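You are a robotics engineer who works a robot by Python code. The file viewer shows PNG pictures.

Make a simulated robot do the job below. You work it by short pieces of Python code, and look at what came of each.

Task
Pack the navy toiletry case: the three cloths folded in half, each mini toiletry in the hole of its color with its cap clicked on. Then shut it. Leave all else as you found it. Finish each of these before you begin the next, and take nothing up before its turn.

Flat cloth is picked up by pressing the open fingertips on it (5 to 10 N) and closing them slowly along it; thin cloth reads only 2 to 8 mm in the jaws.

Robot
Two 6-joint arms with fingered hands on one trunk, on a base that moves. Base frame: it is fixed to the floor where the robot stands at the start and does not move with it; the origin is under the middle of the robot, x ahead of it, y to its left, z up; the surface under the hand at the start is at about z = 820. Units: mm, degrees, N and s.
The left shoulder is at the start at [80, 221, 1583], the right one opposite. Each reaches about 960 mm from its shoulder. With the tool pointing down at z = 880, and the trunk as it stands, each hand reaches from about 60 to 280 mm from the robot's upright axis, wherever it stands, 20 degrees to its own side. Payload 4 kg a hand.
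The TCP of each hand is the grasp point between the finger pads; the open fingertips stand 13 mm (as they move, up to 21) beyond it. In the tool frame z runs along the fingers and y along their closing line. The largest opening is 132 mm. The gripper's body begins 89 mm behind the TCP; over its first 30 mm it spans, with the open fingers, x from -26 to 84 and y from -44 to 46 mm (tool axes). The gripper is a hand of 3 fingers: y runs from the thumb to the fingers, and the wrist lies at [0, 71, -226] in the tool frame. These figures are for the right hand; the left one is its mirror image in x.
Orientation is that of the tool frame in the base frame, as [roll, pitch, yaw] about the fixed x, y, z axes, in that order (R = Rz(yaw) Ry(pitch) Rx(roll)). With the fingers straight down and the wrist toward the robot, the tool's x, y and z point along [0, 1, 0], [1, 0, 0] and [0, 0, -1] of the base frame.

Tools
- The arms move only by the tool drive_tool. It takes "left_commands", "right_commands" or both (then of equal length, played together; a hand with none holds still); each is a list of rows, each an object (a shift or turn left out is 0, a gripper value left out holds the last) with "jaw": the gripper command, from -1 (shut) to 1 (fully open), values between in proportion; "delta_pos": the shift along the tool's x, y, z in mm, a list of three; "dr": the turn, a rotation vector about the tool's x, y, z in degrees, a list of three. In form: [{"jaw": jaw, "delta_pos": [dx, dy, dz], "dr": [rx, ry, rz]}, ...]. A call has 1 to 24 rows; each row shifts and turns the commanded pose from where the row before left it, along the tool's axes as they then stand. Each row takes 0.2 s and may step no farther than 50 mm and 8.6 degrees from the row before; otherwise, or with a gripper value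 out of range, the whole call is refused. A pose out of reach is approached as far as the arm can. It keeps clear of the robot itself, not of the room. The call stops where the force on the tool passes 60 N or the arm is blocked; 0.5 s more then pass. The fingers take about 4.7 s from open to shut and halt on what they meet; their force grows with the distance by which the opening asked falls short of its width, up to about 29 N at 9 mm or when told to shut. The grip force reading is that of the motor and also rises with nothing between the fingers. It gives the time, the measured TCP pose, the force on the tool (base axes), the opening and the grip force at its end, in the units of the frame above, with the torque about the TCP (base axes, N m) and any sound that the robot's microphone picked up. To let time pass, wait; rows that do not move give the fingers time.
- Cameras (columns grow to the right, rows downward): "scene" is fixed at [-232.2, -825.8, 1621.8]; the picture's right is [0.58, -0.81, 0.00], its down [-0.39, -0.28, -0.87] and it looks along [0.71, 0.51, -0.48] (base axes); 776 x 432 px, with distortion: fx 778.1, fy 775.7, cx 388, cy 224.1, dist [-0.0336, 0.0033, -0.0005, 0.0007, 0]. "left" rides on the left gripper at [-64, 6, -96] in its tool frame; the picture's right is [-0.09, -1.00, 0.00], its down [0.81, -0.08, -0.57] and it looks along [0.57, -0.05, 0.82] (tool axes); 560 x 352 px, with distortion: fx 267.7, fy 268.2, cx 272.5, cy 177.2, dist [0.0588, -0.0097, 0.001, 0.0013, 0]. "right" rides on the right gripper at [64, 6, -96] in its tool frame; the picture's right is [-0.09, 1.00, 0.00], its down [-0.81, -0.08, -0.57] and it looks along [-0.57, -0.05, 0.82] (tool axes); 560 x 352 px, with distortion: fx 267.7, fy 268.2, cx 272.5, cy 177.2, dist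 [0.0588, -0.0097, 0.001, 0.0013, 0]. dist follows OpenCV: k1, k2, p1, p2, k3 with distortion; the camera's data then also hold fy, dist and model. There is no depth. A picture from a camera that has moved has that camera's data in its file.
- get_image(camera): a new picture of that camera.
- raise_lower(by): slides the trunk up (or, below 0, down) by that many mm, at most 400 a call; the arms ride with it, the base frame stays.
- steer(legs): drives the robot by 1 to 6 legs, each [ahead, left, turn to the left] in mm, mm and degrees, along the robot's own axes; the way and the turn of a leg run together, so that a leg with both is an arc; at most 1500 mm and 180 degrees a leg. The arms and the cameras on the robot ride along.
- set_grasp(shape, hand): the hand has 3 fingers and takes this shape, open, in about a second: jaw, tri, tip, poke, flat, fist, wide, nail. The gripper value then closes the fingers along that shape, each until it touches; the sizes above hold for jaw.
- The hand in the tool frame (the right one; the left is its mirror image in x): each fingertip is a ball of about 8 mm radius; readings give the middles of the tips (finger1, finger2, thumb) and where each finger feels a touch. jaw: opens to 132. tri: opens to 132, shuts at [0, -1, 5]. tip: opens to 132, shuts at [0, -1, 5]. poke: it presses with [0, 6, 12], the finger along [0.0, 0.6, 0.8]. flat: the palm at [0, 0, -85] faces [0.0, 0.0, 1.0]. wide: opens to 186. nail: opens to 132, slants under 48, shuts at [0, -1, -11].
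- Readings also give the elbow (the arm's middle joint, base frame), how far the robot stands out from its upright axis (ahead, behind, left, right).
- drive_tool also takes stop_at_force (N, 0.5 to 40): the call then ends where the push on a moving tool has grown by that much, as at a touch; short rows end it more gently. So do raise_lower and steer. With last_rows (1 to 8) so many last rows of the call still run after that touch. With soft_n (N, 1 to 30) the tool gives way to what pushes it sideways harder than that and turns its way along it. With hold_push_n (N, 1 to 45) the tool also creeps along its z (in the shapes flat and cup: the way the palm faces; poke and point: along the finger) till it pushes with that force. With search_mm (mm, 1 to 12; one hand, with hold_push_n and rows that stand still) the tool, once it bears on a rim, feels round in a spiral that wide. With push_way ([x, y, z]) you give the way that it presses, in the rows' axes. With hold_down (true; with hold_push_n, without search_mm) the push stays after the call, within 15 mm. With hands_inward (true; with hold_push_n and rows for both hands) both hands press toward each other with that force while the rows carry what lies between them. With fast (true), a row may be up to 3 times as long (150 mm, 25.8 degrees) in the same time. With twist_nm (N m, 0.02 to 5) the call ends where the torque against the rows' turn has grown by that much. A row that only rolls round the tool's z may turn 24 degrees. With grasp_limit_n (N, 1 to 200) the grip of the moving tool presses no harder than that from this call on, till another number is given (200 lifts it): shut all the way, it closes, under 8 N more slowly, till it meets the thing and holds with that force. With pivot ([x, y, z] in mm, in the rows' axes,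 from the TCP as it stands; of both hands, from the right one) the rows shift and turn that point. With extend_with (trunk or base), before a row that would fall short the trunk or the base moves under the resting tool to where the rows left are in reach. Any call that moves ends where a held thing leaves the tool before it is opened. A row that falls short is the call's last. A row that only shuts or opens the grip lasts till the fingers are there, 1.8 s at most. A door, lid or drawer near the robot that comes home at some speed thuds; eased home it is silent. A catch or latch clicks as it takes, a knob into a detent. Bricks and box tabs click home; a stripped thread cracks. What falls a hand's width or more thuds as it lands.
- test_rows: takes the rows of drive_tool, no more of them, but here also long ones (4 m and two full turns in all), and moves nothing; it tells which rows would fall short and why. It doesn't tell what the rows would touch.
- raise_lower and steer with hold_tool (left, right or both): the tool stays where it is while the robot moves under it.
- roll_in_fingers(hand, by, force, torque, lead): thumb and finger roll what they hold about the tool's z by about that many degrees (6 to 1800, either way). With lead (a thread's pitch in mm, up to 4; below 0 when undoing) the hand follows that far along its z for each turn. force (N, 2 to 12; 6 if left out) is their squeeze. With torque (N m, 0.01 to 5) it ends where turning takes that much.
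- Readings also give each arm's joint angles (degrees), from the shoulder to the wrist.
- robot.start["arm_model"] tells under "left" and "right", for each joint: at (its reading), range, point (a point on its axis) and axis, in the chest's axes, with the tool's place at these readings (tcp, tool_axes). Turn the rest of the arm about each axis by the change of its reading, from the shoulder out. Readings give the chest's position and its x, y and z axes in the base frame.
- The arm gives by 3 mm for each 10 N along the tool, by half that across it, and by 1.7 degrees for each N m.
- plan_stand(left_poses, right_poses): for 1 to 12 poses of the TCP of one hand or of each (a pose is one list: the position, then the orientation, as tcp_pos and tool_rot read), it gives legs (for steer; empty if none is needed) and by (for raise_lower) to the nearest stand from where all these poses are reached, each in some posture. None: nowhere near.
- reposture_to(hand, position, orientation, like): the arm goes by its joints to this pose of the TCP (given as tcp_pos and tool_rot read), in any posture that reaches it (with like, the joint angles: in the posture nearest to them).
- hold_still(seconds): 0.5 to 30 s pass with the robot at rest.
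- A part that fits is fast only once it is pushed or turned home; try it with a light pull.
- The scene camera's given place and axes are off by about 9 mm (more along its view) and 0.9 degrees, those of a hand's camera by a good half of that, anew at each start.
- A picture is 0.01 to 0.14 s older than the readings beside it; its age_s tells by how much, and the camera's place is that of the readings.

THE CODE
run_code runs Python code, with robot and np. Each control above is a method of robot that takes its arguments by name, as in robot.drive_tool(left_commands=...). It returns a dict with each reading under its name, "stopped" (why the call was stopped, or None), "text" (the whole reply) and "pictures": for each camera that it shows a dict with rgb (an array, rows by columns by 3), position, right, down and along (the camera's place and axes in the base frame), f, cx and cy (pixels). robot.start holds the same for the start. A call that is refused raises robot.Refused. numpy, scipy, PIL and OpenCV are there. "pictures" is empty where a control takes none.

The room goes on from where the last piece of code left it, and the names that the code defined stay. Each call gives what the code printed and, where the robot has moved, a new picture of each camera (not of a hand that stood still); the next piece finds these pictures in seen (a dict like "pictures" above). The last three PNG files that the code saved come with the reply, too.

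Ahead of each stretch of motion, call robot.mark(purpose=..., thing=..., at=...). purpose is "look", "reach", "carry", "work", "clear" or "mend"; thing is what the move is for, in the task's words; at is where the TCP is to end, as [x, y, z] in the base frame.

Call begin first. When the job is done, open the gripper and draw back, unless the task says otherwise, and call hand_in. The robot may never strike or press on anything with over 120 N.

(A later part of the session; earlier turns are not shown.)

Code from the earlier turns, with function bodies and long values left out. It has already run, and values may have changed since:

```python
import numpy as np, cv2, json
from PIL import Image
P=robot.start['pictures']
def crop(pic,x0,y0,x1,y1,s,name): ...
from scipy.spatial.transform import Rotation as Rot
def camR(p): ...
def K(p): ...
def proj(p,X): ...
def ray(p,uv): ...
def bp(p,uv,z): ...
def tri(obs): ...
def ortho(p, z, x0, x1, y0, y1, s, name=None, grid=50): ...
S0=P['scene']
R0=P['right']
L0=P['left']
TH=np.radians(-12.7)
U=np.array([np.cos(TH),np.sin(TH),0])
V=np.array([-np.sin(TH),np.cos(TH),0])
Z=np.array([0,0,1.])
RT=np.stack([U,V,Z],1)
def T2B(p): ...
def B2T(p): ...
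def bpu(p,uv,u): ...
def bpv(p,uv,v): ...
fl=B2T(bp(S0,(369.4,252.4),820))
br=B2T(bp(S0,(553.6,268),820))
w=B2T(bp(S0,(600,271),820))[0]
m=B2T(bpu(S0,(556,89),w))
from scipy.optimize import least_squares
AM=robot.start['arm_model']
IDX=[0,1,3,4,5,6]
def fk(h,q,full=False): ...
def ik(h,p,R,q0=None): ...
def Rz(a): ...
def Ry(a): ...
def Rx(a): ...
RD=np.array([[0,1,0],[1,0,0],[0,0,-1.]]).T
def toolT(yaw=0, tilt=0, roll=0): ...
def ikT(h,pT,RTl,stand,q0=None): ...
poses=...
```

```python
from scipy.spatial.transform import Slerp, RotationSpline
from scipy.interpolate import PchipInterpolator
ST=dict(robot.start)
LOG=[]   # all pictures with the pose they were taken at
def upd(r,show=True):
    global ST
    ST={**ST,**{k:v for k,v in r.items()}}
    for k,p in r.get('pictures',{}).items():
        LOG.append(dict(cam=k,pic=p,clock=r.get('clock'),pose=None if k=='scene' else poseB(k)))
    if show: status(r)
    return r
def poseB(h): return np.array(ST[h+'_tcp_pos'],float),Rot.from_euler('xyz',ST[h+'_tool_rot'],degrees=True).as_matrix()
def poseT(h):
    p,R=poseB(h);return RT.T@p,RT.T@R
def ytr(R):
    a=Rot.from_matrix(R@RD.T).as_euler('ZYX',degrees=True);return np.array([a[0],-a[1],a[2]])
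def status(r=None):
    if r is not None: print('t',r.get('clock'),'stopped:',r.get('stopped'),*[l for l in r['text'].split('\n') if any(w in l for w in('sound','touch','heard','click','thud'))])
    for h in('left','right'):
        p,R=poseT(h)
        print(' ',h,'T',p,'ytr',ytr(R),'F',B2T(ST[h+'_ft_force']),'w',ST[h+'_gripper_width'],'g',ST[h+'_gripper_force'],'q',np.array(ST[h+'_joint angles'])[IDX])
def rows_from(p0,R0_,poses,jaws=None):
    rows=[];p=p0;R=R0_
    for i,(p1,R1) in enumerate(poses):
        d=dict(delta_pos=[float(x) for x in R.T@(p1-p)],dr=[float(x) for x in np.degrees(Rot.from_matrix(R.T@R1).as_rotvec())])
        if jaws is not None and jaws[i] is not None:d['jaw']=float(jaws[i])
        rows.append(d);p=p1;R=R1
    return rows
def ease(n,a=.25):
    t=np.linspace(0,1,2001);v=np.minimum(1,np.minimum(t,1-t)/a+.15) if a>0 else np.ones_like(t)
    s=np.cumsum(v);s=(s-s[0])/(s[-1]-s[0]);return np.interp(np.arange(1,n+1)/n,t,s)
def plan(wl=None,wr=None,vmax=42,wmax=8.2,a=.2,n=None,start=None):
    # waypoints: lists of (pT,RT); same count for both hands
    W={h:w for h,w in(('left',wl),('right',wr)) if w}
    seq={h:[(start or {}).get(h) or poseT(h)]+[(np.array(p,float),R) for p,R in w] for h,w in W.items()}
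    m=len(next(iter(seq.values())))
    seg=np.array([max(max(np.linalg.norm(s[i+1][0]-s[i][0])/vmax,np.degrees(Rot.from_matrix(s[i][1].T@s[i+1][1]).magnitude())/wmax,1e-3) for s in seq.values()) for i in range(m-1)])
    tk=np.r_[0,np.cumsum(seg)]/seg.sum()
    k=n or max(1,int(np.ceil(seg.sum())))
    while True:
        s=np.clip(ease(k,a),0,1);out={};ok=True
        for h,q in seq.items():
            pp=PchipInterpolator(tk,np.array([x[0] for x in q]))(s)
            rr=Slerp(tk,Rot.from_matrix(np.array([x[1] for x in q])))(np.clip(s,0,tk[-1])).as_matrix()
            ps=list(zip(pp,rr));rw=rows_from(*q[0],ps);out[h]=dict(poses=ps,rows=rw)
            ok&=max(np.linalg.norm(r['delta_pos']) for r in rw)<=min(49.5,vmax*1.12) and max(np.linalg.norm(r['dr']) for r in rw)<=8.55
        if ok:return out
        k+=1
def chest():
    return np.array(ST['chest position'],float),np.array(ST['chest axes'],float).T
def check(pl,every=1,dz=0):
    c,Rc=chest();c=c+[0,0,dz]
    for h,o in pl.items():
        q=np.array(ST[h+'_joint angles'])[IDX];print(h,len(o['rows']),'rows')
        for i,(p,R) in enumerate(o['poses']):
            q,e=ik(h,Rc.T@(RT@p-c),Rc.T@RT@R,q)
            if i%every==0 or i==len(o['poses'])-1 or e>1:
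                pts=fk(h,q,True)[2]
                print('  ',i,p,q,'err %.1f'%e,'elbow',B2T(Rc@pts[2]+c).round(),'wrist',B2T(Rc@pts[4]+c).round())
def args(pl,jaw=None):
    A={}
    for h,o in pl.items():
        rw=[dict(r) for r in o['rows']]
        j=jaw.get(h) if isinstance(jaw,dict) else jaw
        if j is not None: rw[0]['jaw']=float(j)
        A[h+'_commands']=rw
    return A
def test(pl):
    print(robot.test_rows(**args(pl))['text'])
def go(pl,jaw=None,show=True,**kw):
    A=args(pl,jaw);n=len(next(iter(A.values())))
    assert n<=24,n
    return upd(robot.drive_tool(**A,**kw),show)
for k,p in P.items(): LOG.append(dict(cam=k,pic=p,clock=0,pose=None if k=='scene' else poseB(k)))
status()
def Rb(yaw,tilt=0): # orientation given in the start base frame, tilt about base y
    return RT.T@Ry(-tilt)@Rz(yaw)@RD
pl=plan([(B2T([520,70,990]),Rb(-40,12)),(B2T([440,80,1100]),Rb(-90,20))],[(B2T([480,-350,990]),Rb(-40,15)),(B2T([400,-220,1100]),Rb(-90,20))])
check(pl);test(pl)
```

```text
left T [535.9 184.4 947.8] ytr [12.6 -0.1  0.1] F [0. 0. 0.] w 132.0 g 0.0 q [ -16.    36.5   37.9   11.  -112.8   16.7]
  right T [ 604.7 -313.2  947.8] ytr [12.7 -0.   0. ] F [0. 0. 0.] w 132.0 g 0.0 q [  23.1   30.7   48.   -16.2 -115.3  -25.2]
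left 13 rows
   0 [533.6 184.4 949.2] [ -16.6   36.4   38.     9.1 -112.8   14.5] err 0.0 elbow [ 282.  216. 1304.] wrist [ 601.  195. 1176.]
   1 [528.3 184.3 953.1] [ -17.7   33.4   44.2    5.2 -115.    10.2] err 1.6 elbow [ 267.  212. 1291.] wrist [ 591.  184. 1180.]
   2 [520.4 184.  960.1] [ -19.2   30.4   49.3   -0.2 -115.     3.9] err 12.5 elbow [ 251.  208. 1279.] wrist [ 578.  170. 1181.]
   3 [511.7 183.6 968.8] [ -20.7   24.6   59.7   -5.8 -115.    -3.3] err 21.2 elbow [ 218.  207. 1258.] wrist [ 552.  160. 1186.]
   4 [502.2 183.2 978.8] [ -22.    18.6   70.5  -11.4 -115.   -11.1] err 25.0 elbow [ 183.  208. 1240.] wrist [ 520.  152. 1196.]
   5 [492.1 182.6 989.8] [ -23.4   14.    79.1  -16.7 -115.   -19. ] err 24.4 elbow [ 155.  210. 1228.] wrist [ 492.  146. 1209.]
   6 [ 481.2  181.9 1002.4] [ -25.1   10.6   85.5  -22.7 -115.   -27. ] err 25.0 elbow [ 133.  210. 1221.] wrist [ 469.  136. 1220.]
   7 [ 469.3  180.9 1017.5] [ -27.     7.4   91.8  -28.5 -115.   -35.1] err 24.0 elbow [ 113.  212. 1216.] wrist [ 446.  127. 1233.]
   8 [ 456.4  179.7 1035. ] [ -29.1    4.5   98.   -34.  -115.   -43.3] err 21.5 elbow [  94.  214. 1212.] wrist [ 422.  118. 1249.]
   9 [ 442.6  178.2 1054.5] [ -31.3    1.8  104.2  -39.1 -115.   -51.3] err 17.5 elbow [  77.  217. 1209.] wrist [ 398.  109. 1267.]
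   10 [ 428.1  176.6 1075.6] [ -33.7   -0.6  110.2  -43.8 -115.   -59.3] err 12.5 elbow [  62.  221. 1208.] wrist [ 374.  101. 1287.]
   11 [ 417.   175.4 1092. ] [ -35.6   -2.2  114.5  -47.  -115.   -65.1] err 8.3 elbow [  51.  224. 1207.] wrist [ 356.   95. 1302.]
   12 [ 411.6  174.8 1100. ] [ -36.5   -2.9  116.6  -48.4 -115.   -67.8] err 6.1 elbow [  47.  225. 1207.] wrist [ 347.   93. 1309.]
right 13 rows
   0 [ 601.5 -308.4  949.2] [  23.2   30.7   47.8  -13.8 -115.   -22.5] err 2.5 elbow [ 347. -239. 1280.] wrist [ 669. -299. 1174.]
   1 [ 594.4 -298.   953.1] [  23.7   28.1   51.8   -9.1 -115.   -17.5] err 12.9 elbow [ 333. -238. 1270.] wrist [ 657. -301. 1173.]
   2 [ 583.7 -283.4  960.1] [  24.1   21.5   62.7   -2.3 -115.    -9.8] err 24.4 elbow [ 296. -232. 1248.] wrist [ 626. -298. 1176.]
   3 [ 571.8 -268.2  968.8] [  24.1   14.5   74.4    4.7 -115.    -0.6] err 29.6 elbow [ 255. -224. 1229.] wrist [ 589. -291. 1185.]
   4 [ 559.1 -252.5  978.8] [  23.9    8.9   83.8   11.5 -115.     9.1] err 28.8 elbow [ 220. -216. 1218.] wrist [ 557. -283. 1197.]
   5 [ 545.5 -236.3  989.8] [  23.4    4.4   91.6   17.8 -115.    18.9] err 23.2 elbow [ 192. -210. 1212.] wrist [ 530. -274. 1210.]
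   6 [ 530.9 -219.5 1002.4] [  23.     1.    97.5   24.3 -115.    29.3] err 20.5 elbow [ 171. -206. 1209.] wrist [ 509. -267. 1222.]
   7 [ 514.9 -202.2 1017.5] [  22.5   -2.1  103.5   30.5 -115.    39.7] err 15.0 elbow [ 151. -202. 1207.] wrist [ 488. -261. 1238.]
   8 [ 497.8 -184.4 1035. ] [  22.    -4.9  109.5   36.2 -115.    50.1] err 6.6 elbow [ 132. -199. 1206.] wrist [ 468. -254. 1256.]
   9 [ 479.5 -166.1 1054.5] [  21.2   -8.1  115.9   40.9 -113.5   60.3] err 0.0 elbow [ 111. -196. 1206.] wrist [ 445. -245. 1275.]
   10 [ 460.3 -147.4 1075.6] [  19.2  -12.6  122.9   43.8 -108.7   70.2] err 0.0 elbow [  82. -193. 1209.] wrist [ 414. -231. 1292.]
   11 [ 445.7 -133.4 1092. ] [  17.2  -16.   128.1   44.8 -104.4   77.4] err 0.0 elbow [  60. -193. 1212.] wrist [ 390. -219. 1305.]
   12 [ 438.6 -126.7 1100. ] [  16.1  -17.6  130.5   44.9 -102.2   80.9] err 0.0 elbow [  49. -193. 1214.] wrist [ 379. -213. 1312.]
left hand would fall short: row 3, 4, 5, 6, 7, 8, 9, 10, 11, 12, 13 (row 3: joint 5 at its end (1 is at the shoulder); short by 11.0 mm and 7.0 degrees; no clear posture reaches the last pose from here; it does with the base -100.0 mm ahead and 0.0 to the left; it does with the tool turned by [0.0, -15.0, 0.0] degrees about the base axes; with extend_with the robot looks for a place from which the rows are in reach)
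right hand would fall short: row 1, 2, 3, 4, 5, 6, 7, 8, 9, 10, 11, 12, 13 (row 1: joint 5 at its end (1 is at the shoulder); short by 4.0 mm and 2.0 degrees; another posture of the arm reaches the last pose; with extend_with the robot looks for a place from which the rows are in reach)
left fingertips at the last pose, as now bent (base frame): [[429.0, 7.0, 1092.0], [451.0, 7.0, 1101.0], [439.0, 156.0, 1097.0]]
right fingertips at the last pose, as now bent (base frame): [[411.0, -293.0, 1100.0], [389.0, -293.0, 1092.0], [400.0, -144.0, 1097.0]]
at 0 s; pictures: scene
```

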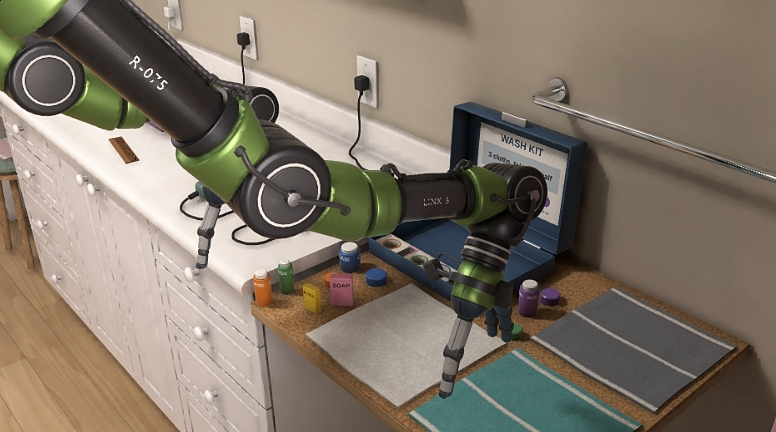

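```python
def qnow(h): return np.array(ST[h+'_joint angles'])[IDX]
def ikTab(h,p,R,q0=None,dz=0):
    c,Rc=chest();return ik(h,Rc.T@(RT@np.array(p,float)-c-[0,0,dz]),Rc.T@RT@R,qnow(h) if q0 is None else np.array(q0,float))
def fkTab(h,q):
    c,Rc=chest();p,R=fk(h,q);return RT.T@(Rc@p+c),RT.T@Rc@R
def jway(h,p,R,q0=None,m=8):
    qa=qnow(h);qb,e=ikTab(h,p,R,q0)
    print(h,'goal q',qb,'err %.1f'%e)
    pa,Ra=poseT(h);pm,Rm=fkTab(h,qa);dp=pa-pm;dR=Rot.from_matrix(Ra@Rm.T).as_rotvec()
    w=[]
    for s in np.arange(1,m+1)/m:
        pp,RR=fkTab(h,qa+(qb-qa)*s);w.append((pp+dp*(1-s),Rot.from_rotvec(dR*(1-s)).as_matrix()@RR))
    return w
pl=plan(jway('left',B2T([500,70,1060]),Rb(-90,25)),jway('right',B2T([410,-220,1080]),Rb(-90,20)))
check(pl);test(pl)
```

```text
left goal q [ -34.3    2.3  103.1  -47.9 -106.1  -60.2] err 0.0
right goal q [ 15.5 -16.9 126.5  44.3 -99.5  78.9] err 0.0
left 14 rows
   0 [537.6 183.3 946.9] [ -16.5   37.3   36.1    9.3 -111.2   14.4] err 0.0 elbow [ 286.  216. 1308.] wrist [ 603.  195. 1174.]
   1 [540.8 181.  945.9] [ -17.5   35.2   40.2    6.1 -111.1   10.4] err 0.0 elbow [ 276.  212. 1299.] wrist [ 596.  185. 1176.]
   2 [543.6 177.5 946.1] [ -18.9   32.2   46.     1.6 -110.9    4.5] err 0.0 elbow [ 260.  208. 1286.] wrist [ 585.  172. 1179.]
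   3 [545.3 173.7 948.6] [ -20.4   29.2   51.8   -3.1 -110.6   -1.6] err 0.0 elbow [ 244.  204. 1274.] wrist [ 573.  160. 1183.]
   4 [544.7 170.2 953.1] [ -21.9   26.3   57.4   -7.9 -110.3   -7.8] err 0.0 elbow [ 227.  201. 1264.] wrist [ 558.  148. 1188.]
   5 [542.7 167.  959.7] [ -23.4   23.4   63.   -12.7 -109.8  -14.2] err 0.0 elbow [ 210.  199. 1254.] wrist [ 543.  136. 1194.]
   6 [538.2 164.5 968.4] [ -24.9   20.3   68.8  -17.6 -109.3  -20.6] err 0.0 elbow [ 192.  198. 1245.] wrist [ 525.  126. 1201.]
   7 [531.9 163.1 979. ] [ -26.5   17.4   74.4  -22.7 -108.9  -27.1] err 0.0 elbow [ 174.  198. 1236.] wrist [ 507.  116. 1209.]
   8 [523.5 162.8 991.6] [ -28.    14.4   80.2  -27.7 -108.3  -33.7] err 0.0 elbow [ 155.  199. 1229.] wrist [ 486.  108. 1218.]
   9 [ 513.1  164.  1006.2] [ -29.6   11.3   86.1  -32.8 -107.7  -40.5] err 0.0 elbow [ 135.  201. 1223.] wrist [ 465.  101. 1229.]
   10 [ 500.7  167.  1022.9] [ -31.2    8.3   91.9  -38.1 -107.3  -47.2] err 0.0 elbow [ 116.  204. 1217.] wrist [ 442.   95. 1240.]
   11 [ 487.3  171.6 1040.5] [ -32.8    5.4   97.4  -43.  -106.8  -53.6] err 0.0 elbow [  98.  208. 1213.] wrist [ 419.   91. 1252.]
   12 [ 477.4  175.9 1053.6] [ -33.8    3.3  101.3  -46.4 -106.4  -58.1] err 0.0 elbow [  85.  212. 1211.] wrist [ 403.   89. 1260.]
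   13 [ 472.4  178.2 1060. ] [ -34.3    2.3  103.1  -47.9 -106.1  -60.2] err 0.0 elbow [  79.  213. 1210.] wrist [ 395.   88. 1264.]
right 14 rows
   0 [ 606.6 -309.4  945.7] [  22.9   30.7   47.5  -14.4 -113.9  -22.1] err 0.0 elbow [ 347. -238. 1280.] wrist [ 669. -295. 1173.]
   1 [ 609.7 -301.4  942.4] [  22.5   28.1   51.9  -11.1 -113.2  -16.6] err 0.0 elbow [ 334. -234. 1270.] wrist [ 659. -290. 1173.]
   2 [ 610.5 -289.6  941.5] [  21.9   24.    58.9   -6.5 -112.4   -8.7] err 0.0 elbow [ 311. -228. 1256.] wrist [ 642. -281. 1176.]
   3 [ 609.5 -277.2  942.9] [  21.3   20.    65.5   -1.7 -111.2   -0.4] err 0.0 elbow [ 289. -222. 1244.] wrist [ 623. -273. 1179.]
   4 [ 605.2 -264.2  947.2] [  20.7   16.2   71.9    3.3 -110.     8.1] err 0.0 elbow [ 266. -217. 1233.] wrist [ 603. -265. 1184.]
   5 [ 597.1 -250.6  954.8] [  20.1   12.1   78.6    8.2 -108.8   16.6] err 0.0 elbow [ 241. -213. 1224.] wrist [ 581. -257. 1191.]
   6 [ 585.2 -236.   965.1] [  19.4    7.9   85.5   13.3 -107.5   25.4] err 0.0 elbow [ 215. -208. 1217.] wrist [ 557. -248. 1199.]
   7 [ 570.1 -220.4  977.7] [  18.8    3.9   92.2   18.5 -106.4   34.1] err 0.0 elbow [ 190. -205. 1211.] wrist [ 532. -241. 1210.]
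   8 [ 551.6 -203.5  993. ] [  18.1   -0.2   99.1   23.7 -105.    43.1] err 0.0 elbow [ 163. -201. 1208.] wrist [ 505. -234. 1223.]
   9 [ 529.6 -185.2 1010.9] [  17.4   -4.5  106.1   28.8 -103.5   52.2] err 0.0 elbow [ 135. -198. 1206.] wrist [ 476. -227. 1238.]
   10 [ 504.4 -165.4 1031.8] [  16.8   -8.7  113.    34.3 -102.4   61.3] err 0.0 elbow [ 108. -196. 1207.] wrist [ 448. -221. 1255.]
   11 [ 477.7 -145.5 1054.4] [  16.2  -12.7  119.7   39.3 -101.1   70.1] err 0.0 elbow [  81. -195. 1209.] wrist [ 419. -216. 1272.]
   12 [ 458.  -131.3 1071.5] [  15.7  -15.5  124.3   42.8 -100.2   76.1] err 0.0 elbow [  63. -194. 1211.] wrist [ 399. -212. 1286.]
   13 [ 448.3 -124.5 1080. ] [ 15.5 -16.9 126.5  44.3 -99.5  78.9] err 0.0 elbow [  54. -194. 1213.] wrist [ 388. -210. 1292.]
every row is in reach
left fingertips at the last pose, as now bent (base frame): [[490.0, -3.0, 1052.0], [511.0, -3.0, 1062.0], [500.0, 146.0, 1057.0]]
right fingertips at the last pose, as now bent (base frame): [[421.0, -293.0, 1081.0], [399.0, -293.0, 1072.0], [410.0, -144.0, 1077.0]]
at 0 s; pictures: scene
```

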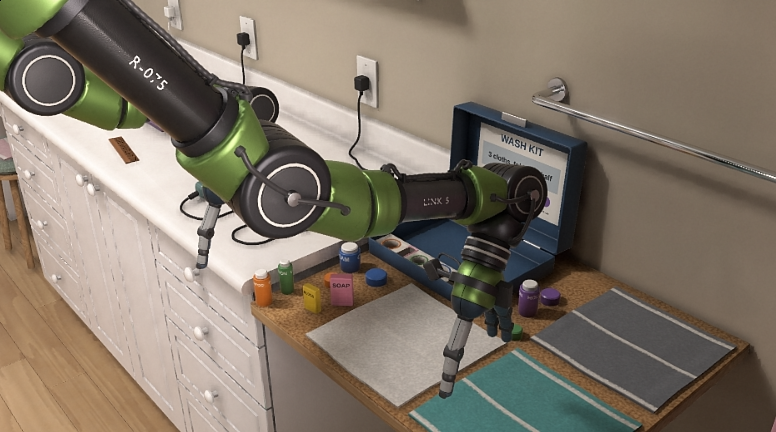

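```python
robot.mark(purpose="reach",thing="white cloth",at=[500,70,1060])
r=go(pl);print(r['text'])
for k in('left','right'): crop(r['pictures'][k],0,0,560,352,3,k+'.png')
crop(r['pictures']['scene'],340,80,620,360,5,'a.png')
```

```text
t 4.2 stopped: None
  left T [ 470.5  179.  1061.2] ytr [-77.2   0.2  25.2] F [ 1.5 -0.6 -0.4] w 132.0 g 0.1 q [ -34.4    1.7  104.1  -47.9 -106.3  -60.2]
  right T [ 446.4 -123.8 1080.8] ytr [-77.3  -0.   19.9] F [ 0.6 -0.7 -1.4] w 132.0 g 0.0 q [ 15.3 -17.4 127.1  44.3 -99.5  79.2]
clock: 4.2
left_tcp_pos: [498.3, 71.2, 1061.2]
left_tool_rot: [179.8, -25.2, 0.2]
left_ft_force: [1.3, -0.9, -0.4]
left_ft_torque: [0.11, 0.19, 0.11]
left_gripper_width: 132.0
left_gripper_force: 0.1
left_shape: jaw
left_fingertips: [[-12.5, 74.2, 4.8], [11.2, 73.5, 4.9], [-0.4, -74.5, 4.2]]
left_joint angles: [-34.4, 1.7, 0.0, 104.1, -47.9, -106.3, -60.2]
left_elbow: [121.0, 193.0, 1209.0]
right_tcp_pos: [408.3, -218.9, 1080.8]
right_tool_rot: [180.0, -19.9, 0.0]
right_ft_force: [0.4, -0.8, -1.4]
right_ft_torque: [0.18, -0.01, 0.05]
right_gripper_width: 132.0
right_gripper_force: 0.0
right_shape: jaw
right_fingertips: [[11.4, 74.9, 5.3], [-12.3, 73.2, 4.9], [0.0, -75.3, 3.8]]
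right_joint angles: [15.3, -17.4, 0.0, 127.1, 44.3, -99.5, 79.2]
right_elbow: [6.9, -201.0, 1214.0]
left joints allow a turn about the tool's z of: [110.0, -10.0]
right joints allow a turn about the tool's z of: [80.0, -20.0]
trunk travel left (down, up): [-835.0, 5.0]
robot x, y, heading: [0.3, -1.1, 0.2]
stands out: [520.0, 290.0, 320.0, 350.0]
chest position: [2.1, -0.6, 1582.8]
chest axes: [[1.0, 0.0, -0.0013], [0.0, 1.0, 0.0004], [0.0013, -0.0004, 1.0]]
Traceback (most recent call last):
  File "code7", line 4, in <module>
    for k in('left','right'): crop(r['pictures'][k],0,0,560,352,3,k+'.png')
                                   ~~~~~~~~~~~~~^^^
KeyError: 'left'
at 4 s; pictures: scene, right, left
```

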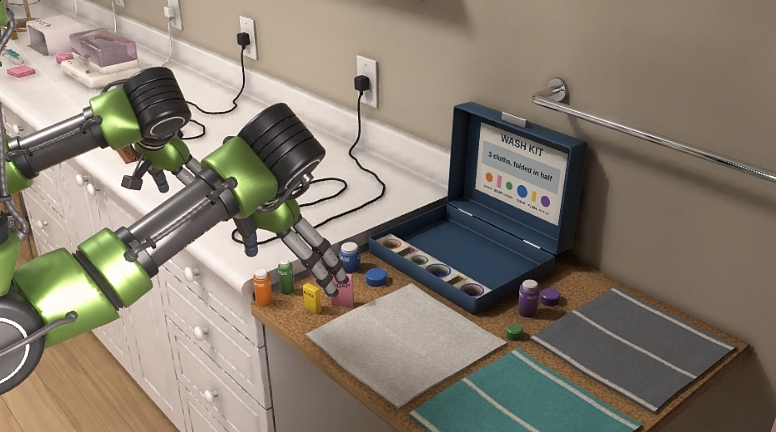

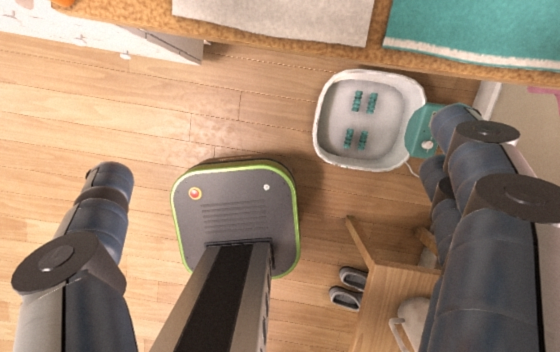

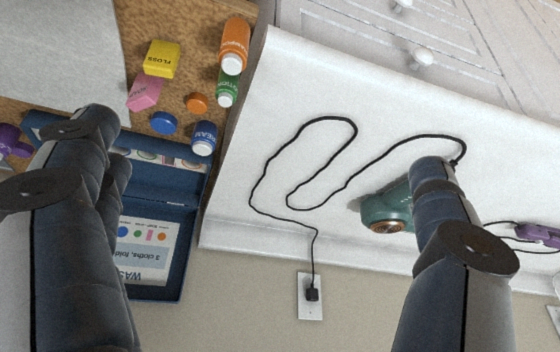

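```python
def snap(*cams):
    out={}
    for k in cams or('scene','left','right'):
        r=robot.get_image(camera=k);p=r['pictures'][k];out[k]=p
        LOG.append(dict(cam=k,pic=p,clock=ST['clock'],pose=None if k=='scene' else poseB(k)))
        p['id']=len(LOG)-1
    return out
def orthoT(p,z,u0,u1,v0,v1,s,name=None,grid=50):
    q=dict(p)
    for k in('position','right','down','along'): q[k]=B2T(p[k])
    return ortho(q,z,u0,u1,v0,v1,s,name,grid)
I1=snap()
print([ (k,p['id']) for k,p in I1.items()])
orthoT(I1['right'],100,-400,900,-900,500,.8,'a.png',100)
crop(I1['scene'],340,90,620,360,5,'b.png')
crop(I1['left'],0,0,300,310,4,'c.png')
for z in(0,150,200):print(z,B2T(bp(I1['right'],[(313,140),(318,100),(335,72),(325,162)],z))[:,:2].round().tolist())
for z in(250,300,350):print('base',z,bp(I1['right'],[(171,200),(185,170),(230,162),(280,168),(298,200),(300,255),(182,260)],z)[:,:2].round().tolist())
print('cabinet',B2T(bp(I1['right'],[(200,64),(203,42)],0)),B2T(bp(I1['right'],[(200,64),(203,42)],100)))
```

```text
[('scene', 3), ('left', 4), ('right', 5)]
0 [[340.0, -287.0], [509.0, -278.0], [626.0, -326.0], [250.0, -357.0]]
150 [[357.0, -266.0], [505.0, -258.0], [606.0, -301.0], [278.0, -328.0]]
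200 [[363.0, -259.0], [503.0, -252.0], [600.0, -292.0], [288.0, -318.0]]
base 250 [[124.0, 214.0], [234.0, 141.0], [250.0, -26.0], [213.0, -204.0], [86.0, -261.0], [-142.0, -254.0], [-129.0, 216.0]]
base 300 [[140.0, 191.0], [245.0, 122.0], [260.0, -37.0], [225.0, -205.0], [105.0, -259.0], [-112.0, -252.0], [-99.0, 192.0]]
base 350 [[157.0, 167.0], [255.0, 103.0], [270.0, -47.0], [237.0, -206.0], [123.0, -257.0], [-81.0, -251.0], [-70.0, 169.0]]
cabinet [[583.7 229.2   0. ]
 [666.5 221.2   0. ]] [[574.5 199.6 100. ]
 [650.3 192.3 100. ]]
at 4 s; pictures: a.png, b.png, c.png
```

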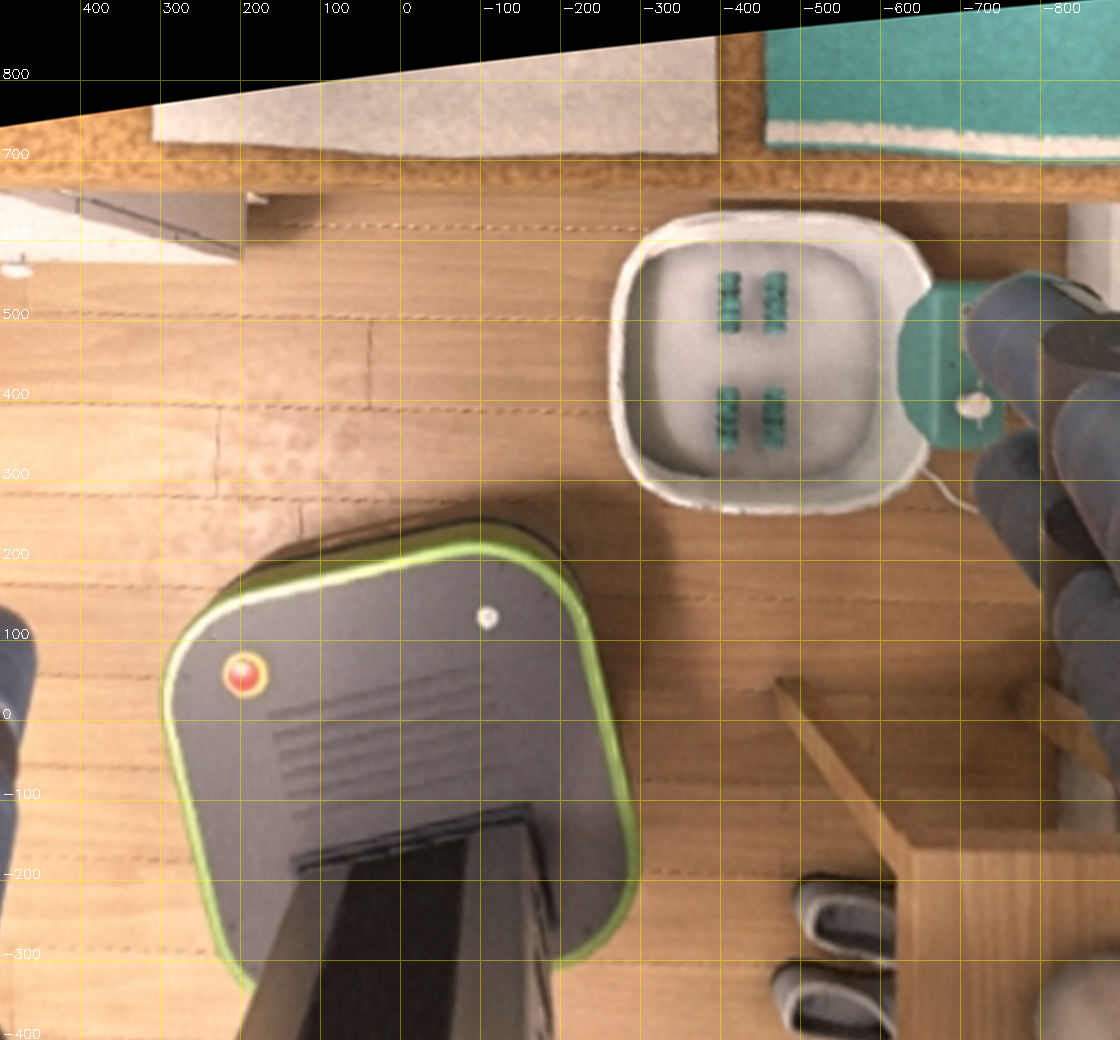

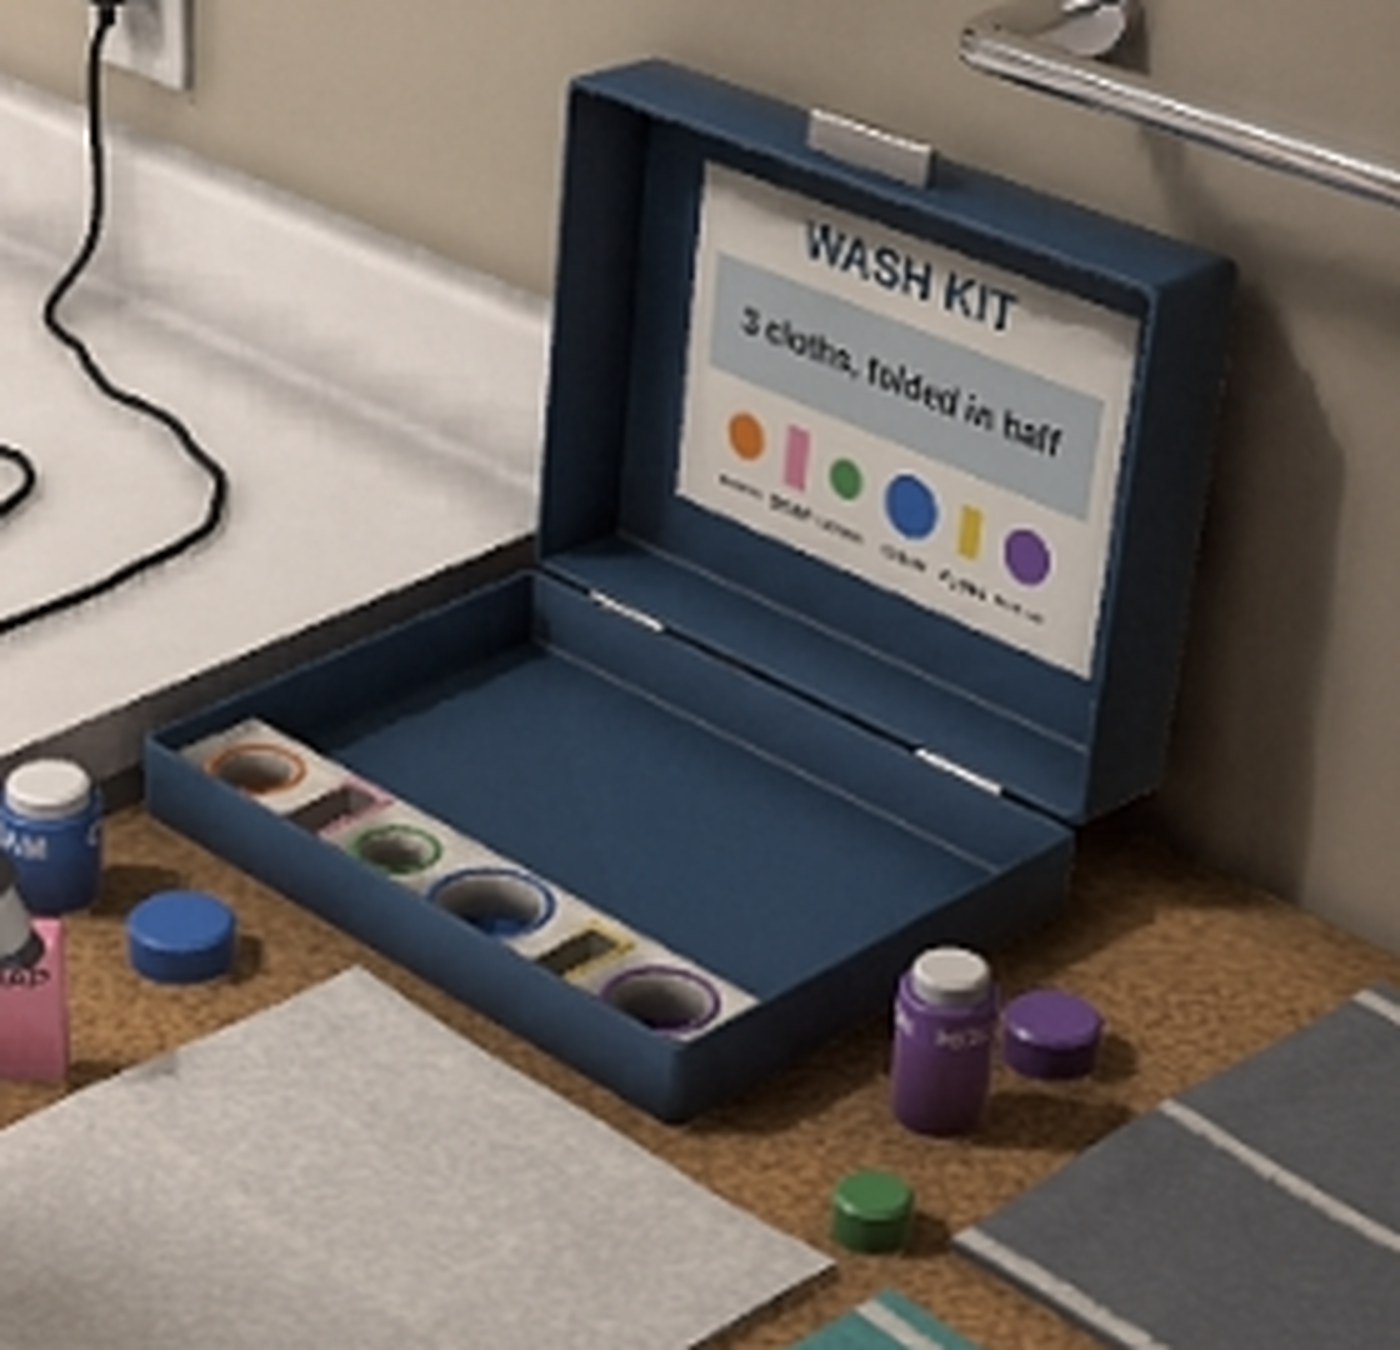

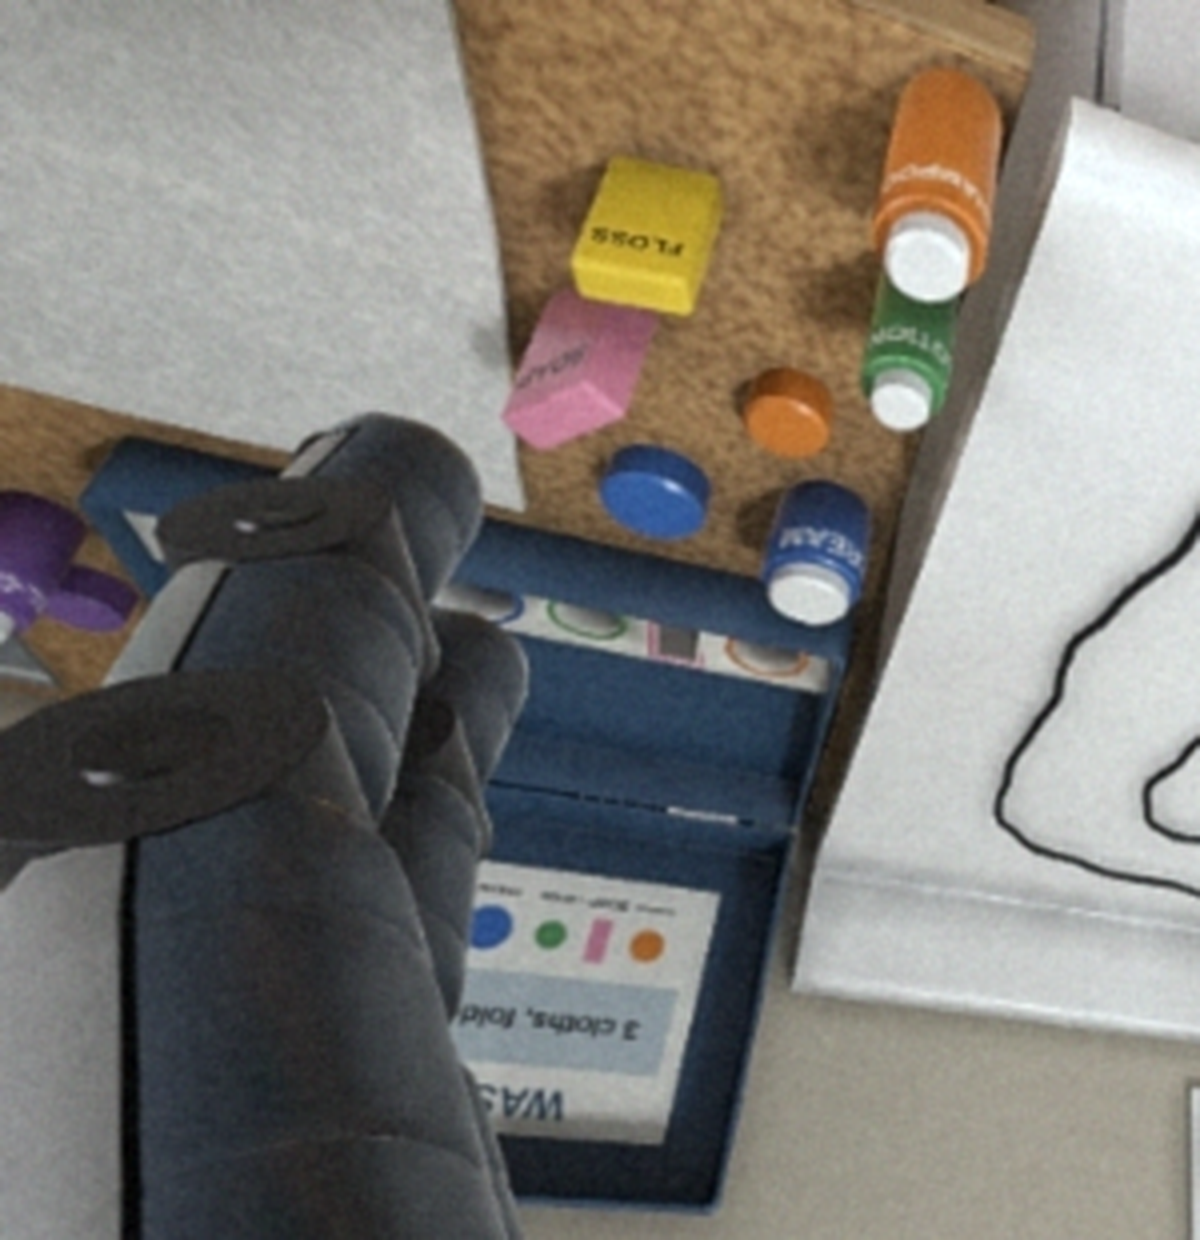

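```python
S1=I1['scene']
for n,uv in dict(FLtop=(150,735),FRtop=(680,1045),BRtop=(1073,830),BLtop=(537,570)).items():
    print(n,B2T(bp(S1,(340+uv[0]/5,90+uv[1]/5),850)))
for n,uv in dict(trayBL=(252,718),trayBR=(762,1000)).items():
    print(n,B2T(bp(S1,(340+uv[0]/5,90+uv[1]/5),845)))
print('cab edge',B2T(bpv(S1,(268,380),190)),B2T(bpv(S1,(271,425),190)),'counter corner',B2T(bpv(S1,(245,283),175)))
def standq(h,p,R,stand,q0):
    q,e=ikT(h,p,R,stand,np.array(q0,float));u,v,hd,zc=stand
    pts=fk(h,q,True)[2];f=lambda x:(Rz(hd)@(x+[5,0,0])+[u,v,zc]).round()
    return q,e,f(pts[2]),f(pts[4])
qL=[-30,20,80,-30,-60,-140];qR=[10,20,80,10,-60,150]
def survey(stand,PS):
    print(stand)
    for n,(h,p,R) in PS.items():
        q,e,el,w=standq(h,p,R,stand,qL if h=='left' else qR);print('  %-8s'%n,q,'err %.1f'%e,'elbow',el,'wrist',w)
def Bo(yaw=-180,tilt=0,roll=0): return Ry(-tilt)@Rx(roll)@Rz(yaw)@RD
PS={'whiteL':('left',[675,-2,830],Bo()),'whiteR':('right',[675,-176,830],Bo(-170)),
'whiteLup':('left',[675,-2,1000],Bo()),'whiteRup':('right',[675,-176,1000],Bo(-165)),
'tealL':('left',[672,-266,830],Bo()),'tealR':('right',[672,-440,830],Bo()),
'caseL':('left',[1015,109,945],Bo(-180,10)),'caseR':('right',[1015,-65,945],Bo(-160,10)),
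'caseL2':('left',[905,109,850],Bo(-180,10)),'caseR2':('right',[905,-65,850],Bo(-160,10)),
'grayL':('left',[950,-266,830],Bo()),'grayR':('right',[950,-440,830],Bo())}
for st in[(255,60,-20,1380),(255,60,-20,1330),(255,60,-20,1220)]: survey(st,PS)
```

```text
FLtop [818.9 168.4 850. ]
FRtop [ 815.9 -119.7  850. ]
BRtop [1034.6 -121.1  850. ]
BLtop [1035.6  166.3  850. ]
trayBL [864.2 158.2 845. ]
trayBR [ 864.3 -115.1  845. ]
cab edge [568.9 190.  609.6] [565.5 190.  492.3] counter corner [532.9 175.  862.1]
(255, 60, -20, 1380)
  whiteL   [ -30.9  -10.   114.7  -30.5  -78.8 -130.1] err 0.0 elbow [ 390.  262. 1004.] wrist [ 604.   -2. 1056.]
  whiteR   [-17.7  -4.4 109.2   8.7 -65.9 167. ] err 0.0 elbow [ 265. -174. 1004.] wrist [ 605. -188. 1056.]
  whiteLup [ -30.9    1.5  134.3  -31.2 -105.6 -145.9] err 0.0 elbow [ 437.  204. 1006.] wrist [ 604.   -2. 1226.]
  whiteRup [-16.6   6.6 127.8  11.8 -95.9 167. ] err 0.0 elbow [ 337. -179. 1013.] wrist [ 607. -194. 1226.]
  tealL    [ -49.    26.1   69.3  -37.3  -81.1 -109.8] err 0.0 elbow [ 478.   55. 1061.] wrist [ 601. -266. 1056.]
  tealR    [ 17.6   8.6  94.1  24.5 -71.1 141.1] err 0.0 elbow [ 330. -231. 1016.] wrist [ 601. -440. 1056.]
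  caseL    [   5.2   24.    89.2  -12.6  -64.9 -165. ] err 0.0 elbow [ 588.  193. 1054.] wrist [ 906.  109. 1155.]
  caseR    [-27.4  51.4  41.2  10.4 -44.1 161.9] err 0.0 elbow [ 570. -133. 1177.] wrist [ 910.  -89. 1156.]
  caseL2   [   1.3    5.    99.5  -17.   -57.4 -158.4] err 0.0 elbow [ 474.  218. 1010.] wrist [ 796.  109. 1060.]
  caseR2   [-28.9  27.5  67.8   8.5 -46.5 164.6] err 0.0 elbow [ 460. -142. 1066.] wrist [ 800.  -89. 1061.]
  grayL    [ -26.7   57.7   12.1  -41.8  -41.8 -108.2] err 33.4 elbow [ 638.   -4. 1213.] wrist [ 850. -228. 1061.]
  grayR    [  2.9  57.5  12.1  28.  -30.8 137.8] err 24.0 elbow [ 566. -305. 1212.] wrist [ 849. -425. 1059.]
(255, 60, -20, 1330)
  whiteL   [ -30.9   -8.2  121.6  -30.   -86.3 -134.5] err 0.0 elbow [397. 253. 954.] wrist [ 604.   -2. 1056.]
  whiteR   [-17.7  -2.7 115.9   8.3 -74.3 168.3] err 0.0 elbow [ 277. -175.  954.] wrist [ 605. -188. 1056.]
  whiteLup [ -30.9    7.9  137.7  -33.  -113.9 -151.4] err 0.0 elbow [463. 172. 964.] wrist [ 604.   -2. 1226.]
  whiteRup [ -16.6   12.4  131.    12.2 -104.7  168.9] err 0.0 elbow [ 373. -181.  973.] wrist [ 607. -194. 1226.]
  tealL    [ -49.    26.5   76.9  -36.8  -87.5 -114.7] err 0.0 elbow [ 479.   53. 1012.] wrist [ 601. -266. 1056.]
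  tealR    [ 17.6  10.  100.8  23.6 -78.4 144.5] err 0.0 elbow [ 338. -237.  968.] wrist [ 601. -440. 1056.]
  caseL    [   5.2   26.8   93.7  -12.   -72.  -166.6] err 0.0 elbow [ 603.  189. 1013.] wrist [ 906.  109. 1155.]
  caseR    [-27.4  51.5  49.3   9.2 -52.2 163.8] err 0.0 elbow [ 570. -133. 1128.] wrist [ 910.  -89. 1156.]
  caseL2   [   1.3    6.6  106.   -15.8  -65.2 -161. ] err 0.0 elbow [484. 215. 962.] wrist [ 796.  109. 1060.]
  caseR2   [-28.8  28.   75.4   7.5 -54.5 166. ] err 0.0 elbow [ 463. -142. 1018.] wrist [ 800.  -89. 1061.]
  grayL    [ -26.8   61.8   12.1  -38.3  -47.5 -113.2] err 18.1 elbow [ 645.  -13. 1188.] wrist [ 863. -245. 1058.]
  grayR    [  3.1  61.7  12.1  24.3 -37.2 142.3] err 8.3 elbow [ 576. -310. 1187.] wrist [ 868. -435. 1056.]
(255, 60, -20, 1220)
  whiteL   [ -30.9    0.3  133.4  -30.9 -103.9 -144.8] err 0.0 elbow [433. 210. 846.] wrist [ 604.   -2. 1056.]
  whiteR   [-17.6   5.4 127.3   8.  -93.4 171. ] err 0.0 elbow [ 329. -177.  851.] wrist [ 605. -188. 1056.]
  whiteLup [ -35.4   16.   145.1  -43.1 -115.  -161.6] err 50.8 elbow [487. 126. 871.] wrist [ 569.    6. 1182.]
  whiteRup [ -16.    23.7  136.5   14.3 -115.   172. ] err 27.3 elbow [ 441. -187.  893.] wrist [ 591. -197. 1202.]
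  tealL    [ -49.    31.2   88.2  -37.5 -100.3 -124.4] err 0.0 elbow [488.  29. 920.] wrist [ 601. -266. 1056.]
  tealR    [ 17.6  16.7 111.5  23.2 -94.4 151.3] err 0.0 elbow [ 370. -262.  873.] wrist [ 601. -440. 1056.]
  caseL    [   5.2   35.6   99.6  -11.4  -86.4 -169.7] err 0.0 elbow [648. 177. 938.] wrist [ 906.  109. 1155.]
  caseR    [-27.3  56.6  58.1   8.  -65.9 166.2] err 0.0 elbow [ 587. -131. 1046.] wrist [ 910.  -89. 1156.]
  caseL2   [   1.2   13.9  116.6  -14.4  -82.5 -165.8] err 0.0 elbow [527. 200. 866.] wrist [ 796.  109. 1060.]
  caseR2   [-28.8  32.7  86.6   6.5 -70.3 168.2] err 0.0 elbow [ 487. -138.  926.] wrist [ 800.  -89. 1061.]
  grayL    [ -27.    62.6   29.1  -31.1  -65.6 -126.6] err 0.0 elbow [ 645.  -15. 1082.] wrist [ 879. -266. 1056.]
  grayR    [  3.1  56.7  40.9  16.8 -61.1 153.6] err 0.0 elbow [ 563. -305. 1047.] wrist [ 879. -440. 1056.]
at 4 s; pictures: none, as the robot has not moved
```

```python
def standT():
    x,y,hd=ST['robot x, y, heading'];p=B2T([x,y,0]);return np.array([p[0],p[1],hd-np.degrees(TH)])
def leg_to(u,v):
    s=standT();d=Rz(-s[2])@np.array([u-s[0],v-s[1],0]);return d[:2]
robot.mark(purpose="reach",thing="white cloth",at=list(T2B([745,-45,1061])))
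d=Rz(-(12.9-16.45))@np.array([100,24,0])
r=upd(robot.steer(legs=[[float(d[0]),float(d[1]),-32.9]]));print(standT())
d=leg_to(255,60)
r=upd(robot.steer(legs=[[float(d[0]),float(d[1]),0]]));print(standT());print(r['text'])
```

```text
t 6.4 stopped: None
  left T [ 586.5  -83.3 1061.2] ytr [-110.3    0.2   25.2] F [ 0.3 -0.4 -0.5] w 132.0 g 0.1 q [ -34.5    1.6  104.2  -48.  -106.3  -60.1]
  right T [ 401.2 -324.  1081.5] ytr [-110.4   -0.    20. ] F [-0.1 -0.4 -1.1] w 132.0 g 0.1 q [ 15.4 -17.4 127.2  44.3 -99.6  79.1]
[ 98.   21.  -20.5]
t 8.8 stopped: None
  left T [ 745.6  -43.3 1061.1] ytr [-110.3    0.1   25.2] F [ 0.8 -0.2  0.2] w 132.0 g 0.1 q [ -34.4    1.7  104.1  -47.9 -106.2  -60.1]
  right T [ 560.4 -284.2 1081.2] ytr [-110.4   -0.    20. ] F [-0.2  0.3 -0.5] w 132.0 g 0.0 q [ 15.3 -17.4 127.2  44.3 -99.6  79.1]
[256.7  62.3 -20.2]
clock: 8.8
left_tcp_pos: [717.8, -206.2, 1061.1]
left_tool_rot: [179.9, -25.2, -33.0]
left_ft_force: [0.7, -0.4, 0.2]
left_ft_torque: [0.06, 0.13, 0.02]
left_gripper_width: 132.0
left_gripper_force: 0.1
left_shape: jaw
left_fingertips: [[-12.5, 74.2, 4.8], [11.2, 73.5, 4.9], [-0.4, -74.5, 4.2]]
left_joint angles: [-34.4, 1.7, 0.0, 104.1, -47.9, -106.2, -60.1]
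left_elbow: [469.0, 102.0, 1209.0]
right_tcp_pos: [484.2, -400.4, 1081.2]
right_tool_rot: [-180.0, -20.0, -33.1]
right_ft_force: [-0.1, 0.3, -0.5]
right_ft_torque: [-0.02, -0.03, -0.02]
right_gripper_width: 132.0
right_gripper_force: 0.0
right_shape: jaw
right_fingertips: [[11.4, 74.9, 5.3], [-12.3, 73.2, 4.9], [0.0, -75.3, 3.8]]
right_joint angles: [15.3, -17.4, 0.0, 127.2, 44.3, -99.6, 79.1]
right_elbow: [159.0, -166.0, 1214.0]
trunk travel left (down, up): [-835.0, 5.0]
robot x, y, heading: [264.1, 4.3, -32.9]
stands out: [520.0, 290.0, 320.0, 350.0]
chest position: [262.9, 4.6, 1582.8]
chest axes: [[0.8377, -0.5462, -0.0004], [0.5462, 0.8377, 0.0009], [-0.0002, -0.001, 1.0]]
at 9 s; pictures: scene, right, left
```

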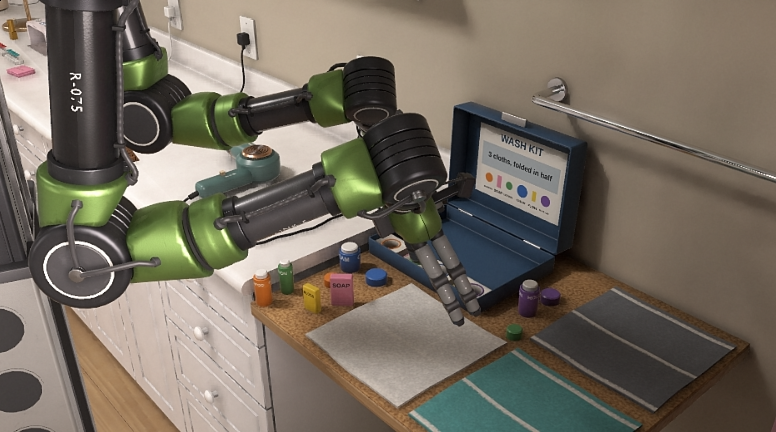

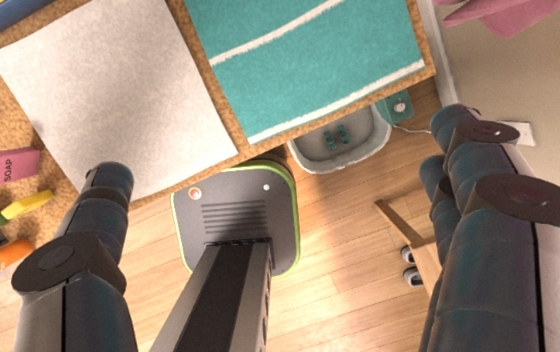

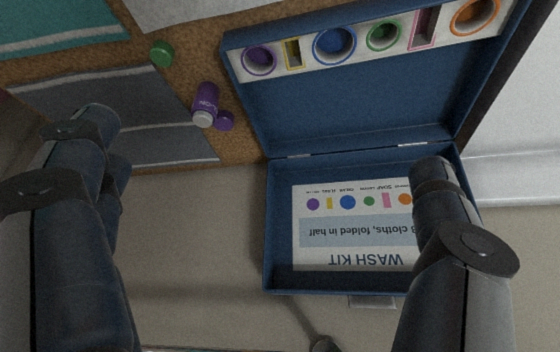

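```python
I2=snap();print([(k,p['id']) for k,p in I2.items()])
orthoT(I2['left'],845,780,1060,-260,200,3,'a.png',50)
orthoT(I2['right'],822,500,850,-500,100,2,'b.png',50)
pl=plan(jway('left',[675,-2,1115],Bo(),qL),jway('right',[675,-176,1115],Bo(-168),qR))
check(pl,2);test(pl)
```

```text
[('scene', 6), ('left', 7), ('right', 8)]
left goal q [ -30.5   -5.7  124.9  -29.9  -91.2 -137.4] err 0.0
right goal q [-17.    0.1 118.7  10.  -80.1 166.4] err 0.0
left 11 rows
   0 [ 741.3  -43.8 1061.6] [ -34.2    1.9  104.1  -47.2 -105.4  -63.2] err 0.0 elbow [ 434.  203. 1210.] wrist [ 630.  -73. 1268.]
   2 [ 721.1  -43.3 1066.6] [ -33.4    0.4  108.3  -43.7 -102.6  -78.1] err 0.0 elbow [ 428.  212. 1209.] wrist [ 627.  -60. 1283.]
   4 [ 701.5  -37.3 1076.2] [-32.6  -1.3 112.9 -39.9 -99.4 -94.5] err 0.0 elbow [ 422.  221. 1207.] wrist [ 621.  -44. 1298.]
   6 [ 686.4  -26.2 1089.1] [ -31.8   -3.   117.5  -36.1  -96.3 -110.9] err 0.0 elbow [ 415.  230. 1207.] wrist [ 616.  -28. 1315.]
   8 [ 677.3  -11.6 1104.6] [ -31.    -4.7  122.1  -32.2  -93.1 -127.5] err 0.0 elbow [ 409.  239. 1206.] wrist [ 609.  -12. 1331.]
   10 [ 675.   -2. 1115.] [ -30.5   -5.7  124.9  -29.9  -91.2 -137.4] err 0.0 elbow [ 405.  244. 1206.] wrist [ 604.   -2. 1341.]
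right 11 rows
   0 [ 562.3 -284.1 1079.9] [ 14.1 -16.2 126.1  43.  -98.7  82.5] err 0.0 elbow [ 194. -131. 1212.] wrist [ 469. -320. 1294.]
   2 [ 574.5 -281.  1078. ] [  8.  -12.9 124.6  36.4 -95.   99.3] err 0.0 elbow [ 209. -147. 1209.] wrist [ 501. -305. 1301.]
   4 [ 594.2 -266.9 1082.1] [  1.1  -9.4 123.   29.2 -90.8 117.7] err 0.0 elbow [ 228. -161. 1207.] wrist [ 534. -282. 1310.]
   6 [ 620.6 -241.1 1091.3] [ -5.8  -5.8 121.3  21.9 -86.7 136.4] err 0.0 elbow [ 250. -170. 1206.] wrist [ 564. -252. 1321.]
   8 [ 653.2 -203.8 1104.7] [-12.8  -2.1 119.7  14.5 -82.6 155.1] err 0.0 elbow [ 274. -173. 1207.] wrist [ 592. -215. 1333.]
   10 [ 675. -176. 1115.] [-17.    0.1 118.7  10.  -80.1 166.4] err 0.0 elbow [ 289. -172. 1208.] wrist [ 606. -191. 1341.]
every row is in reach
left fingertips at the last pose, as now bent (base frame): [[590.0, -123.0, 1110.0], [584.0, -146.0, 1110.0], [732.0, -167.0, 1111.0]]
right fingertips at the last pose, as now bent (base frame): [[547.0, -331.0, 1110.0], [547.0, -307.0, 1110.0], [696.0, -321.0, 1111.0]]
at 9 s; pictures: scene, a.png, b.png
```

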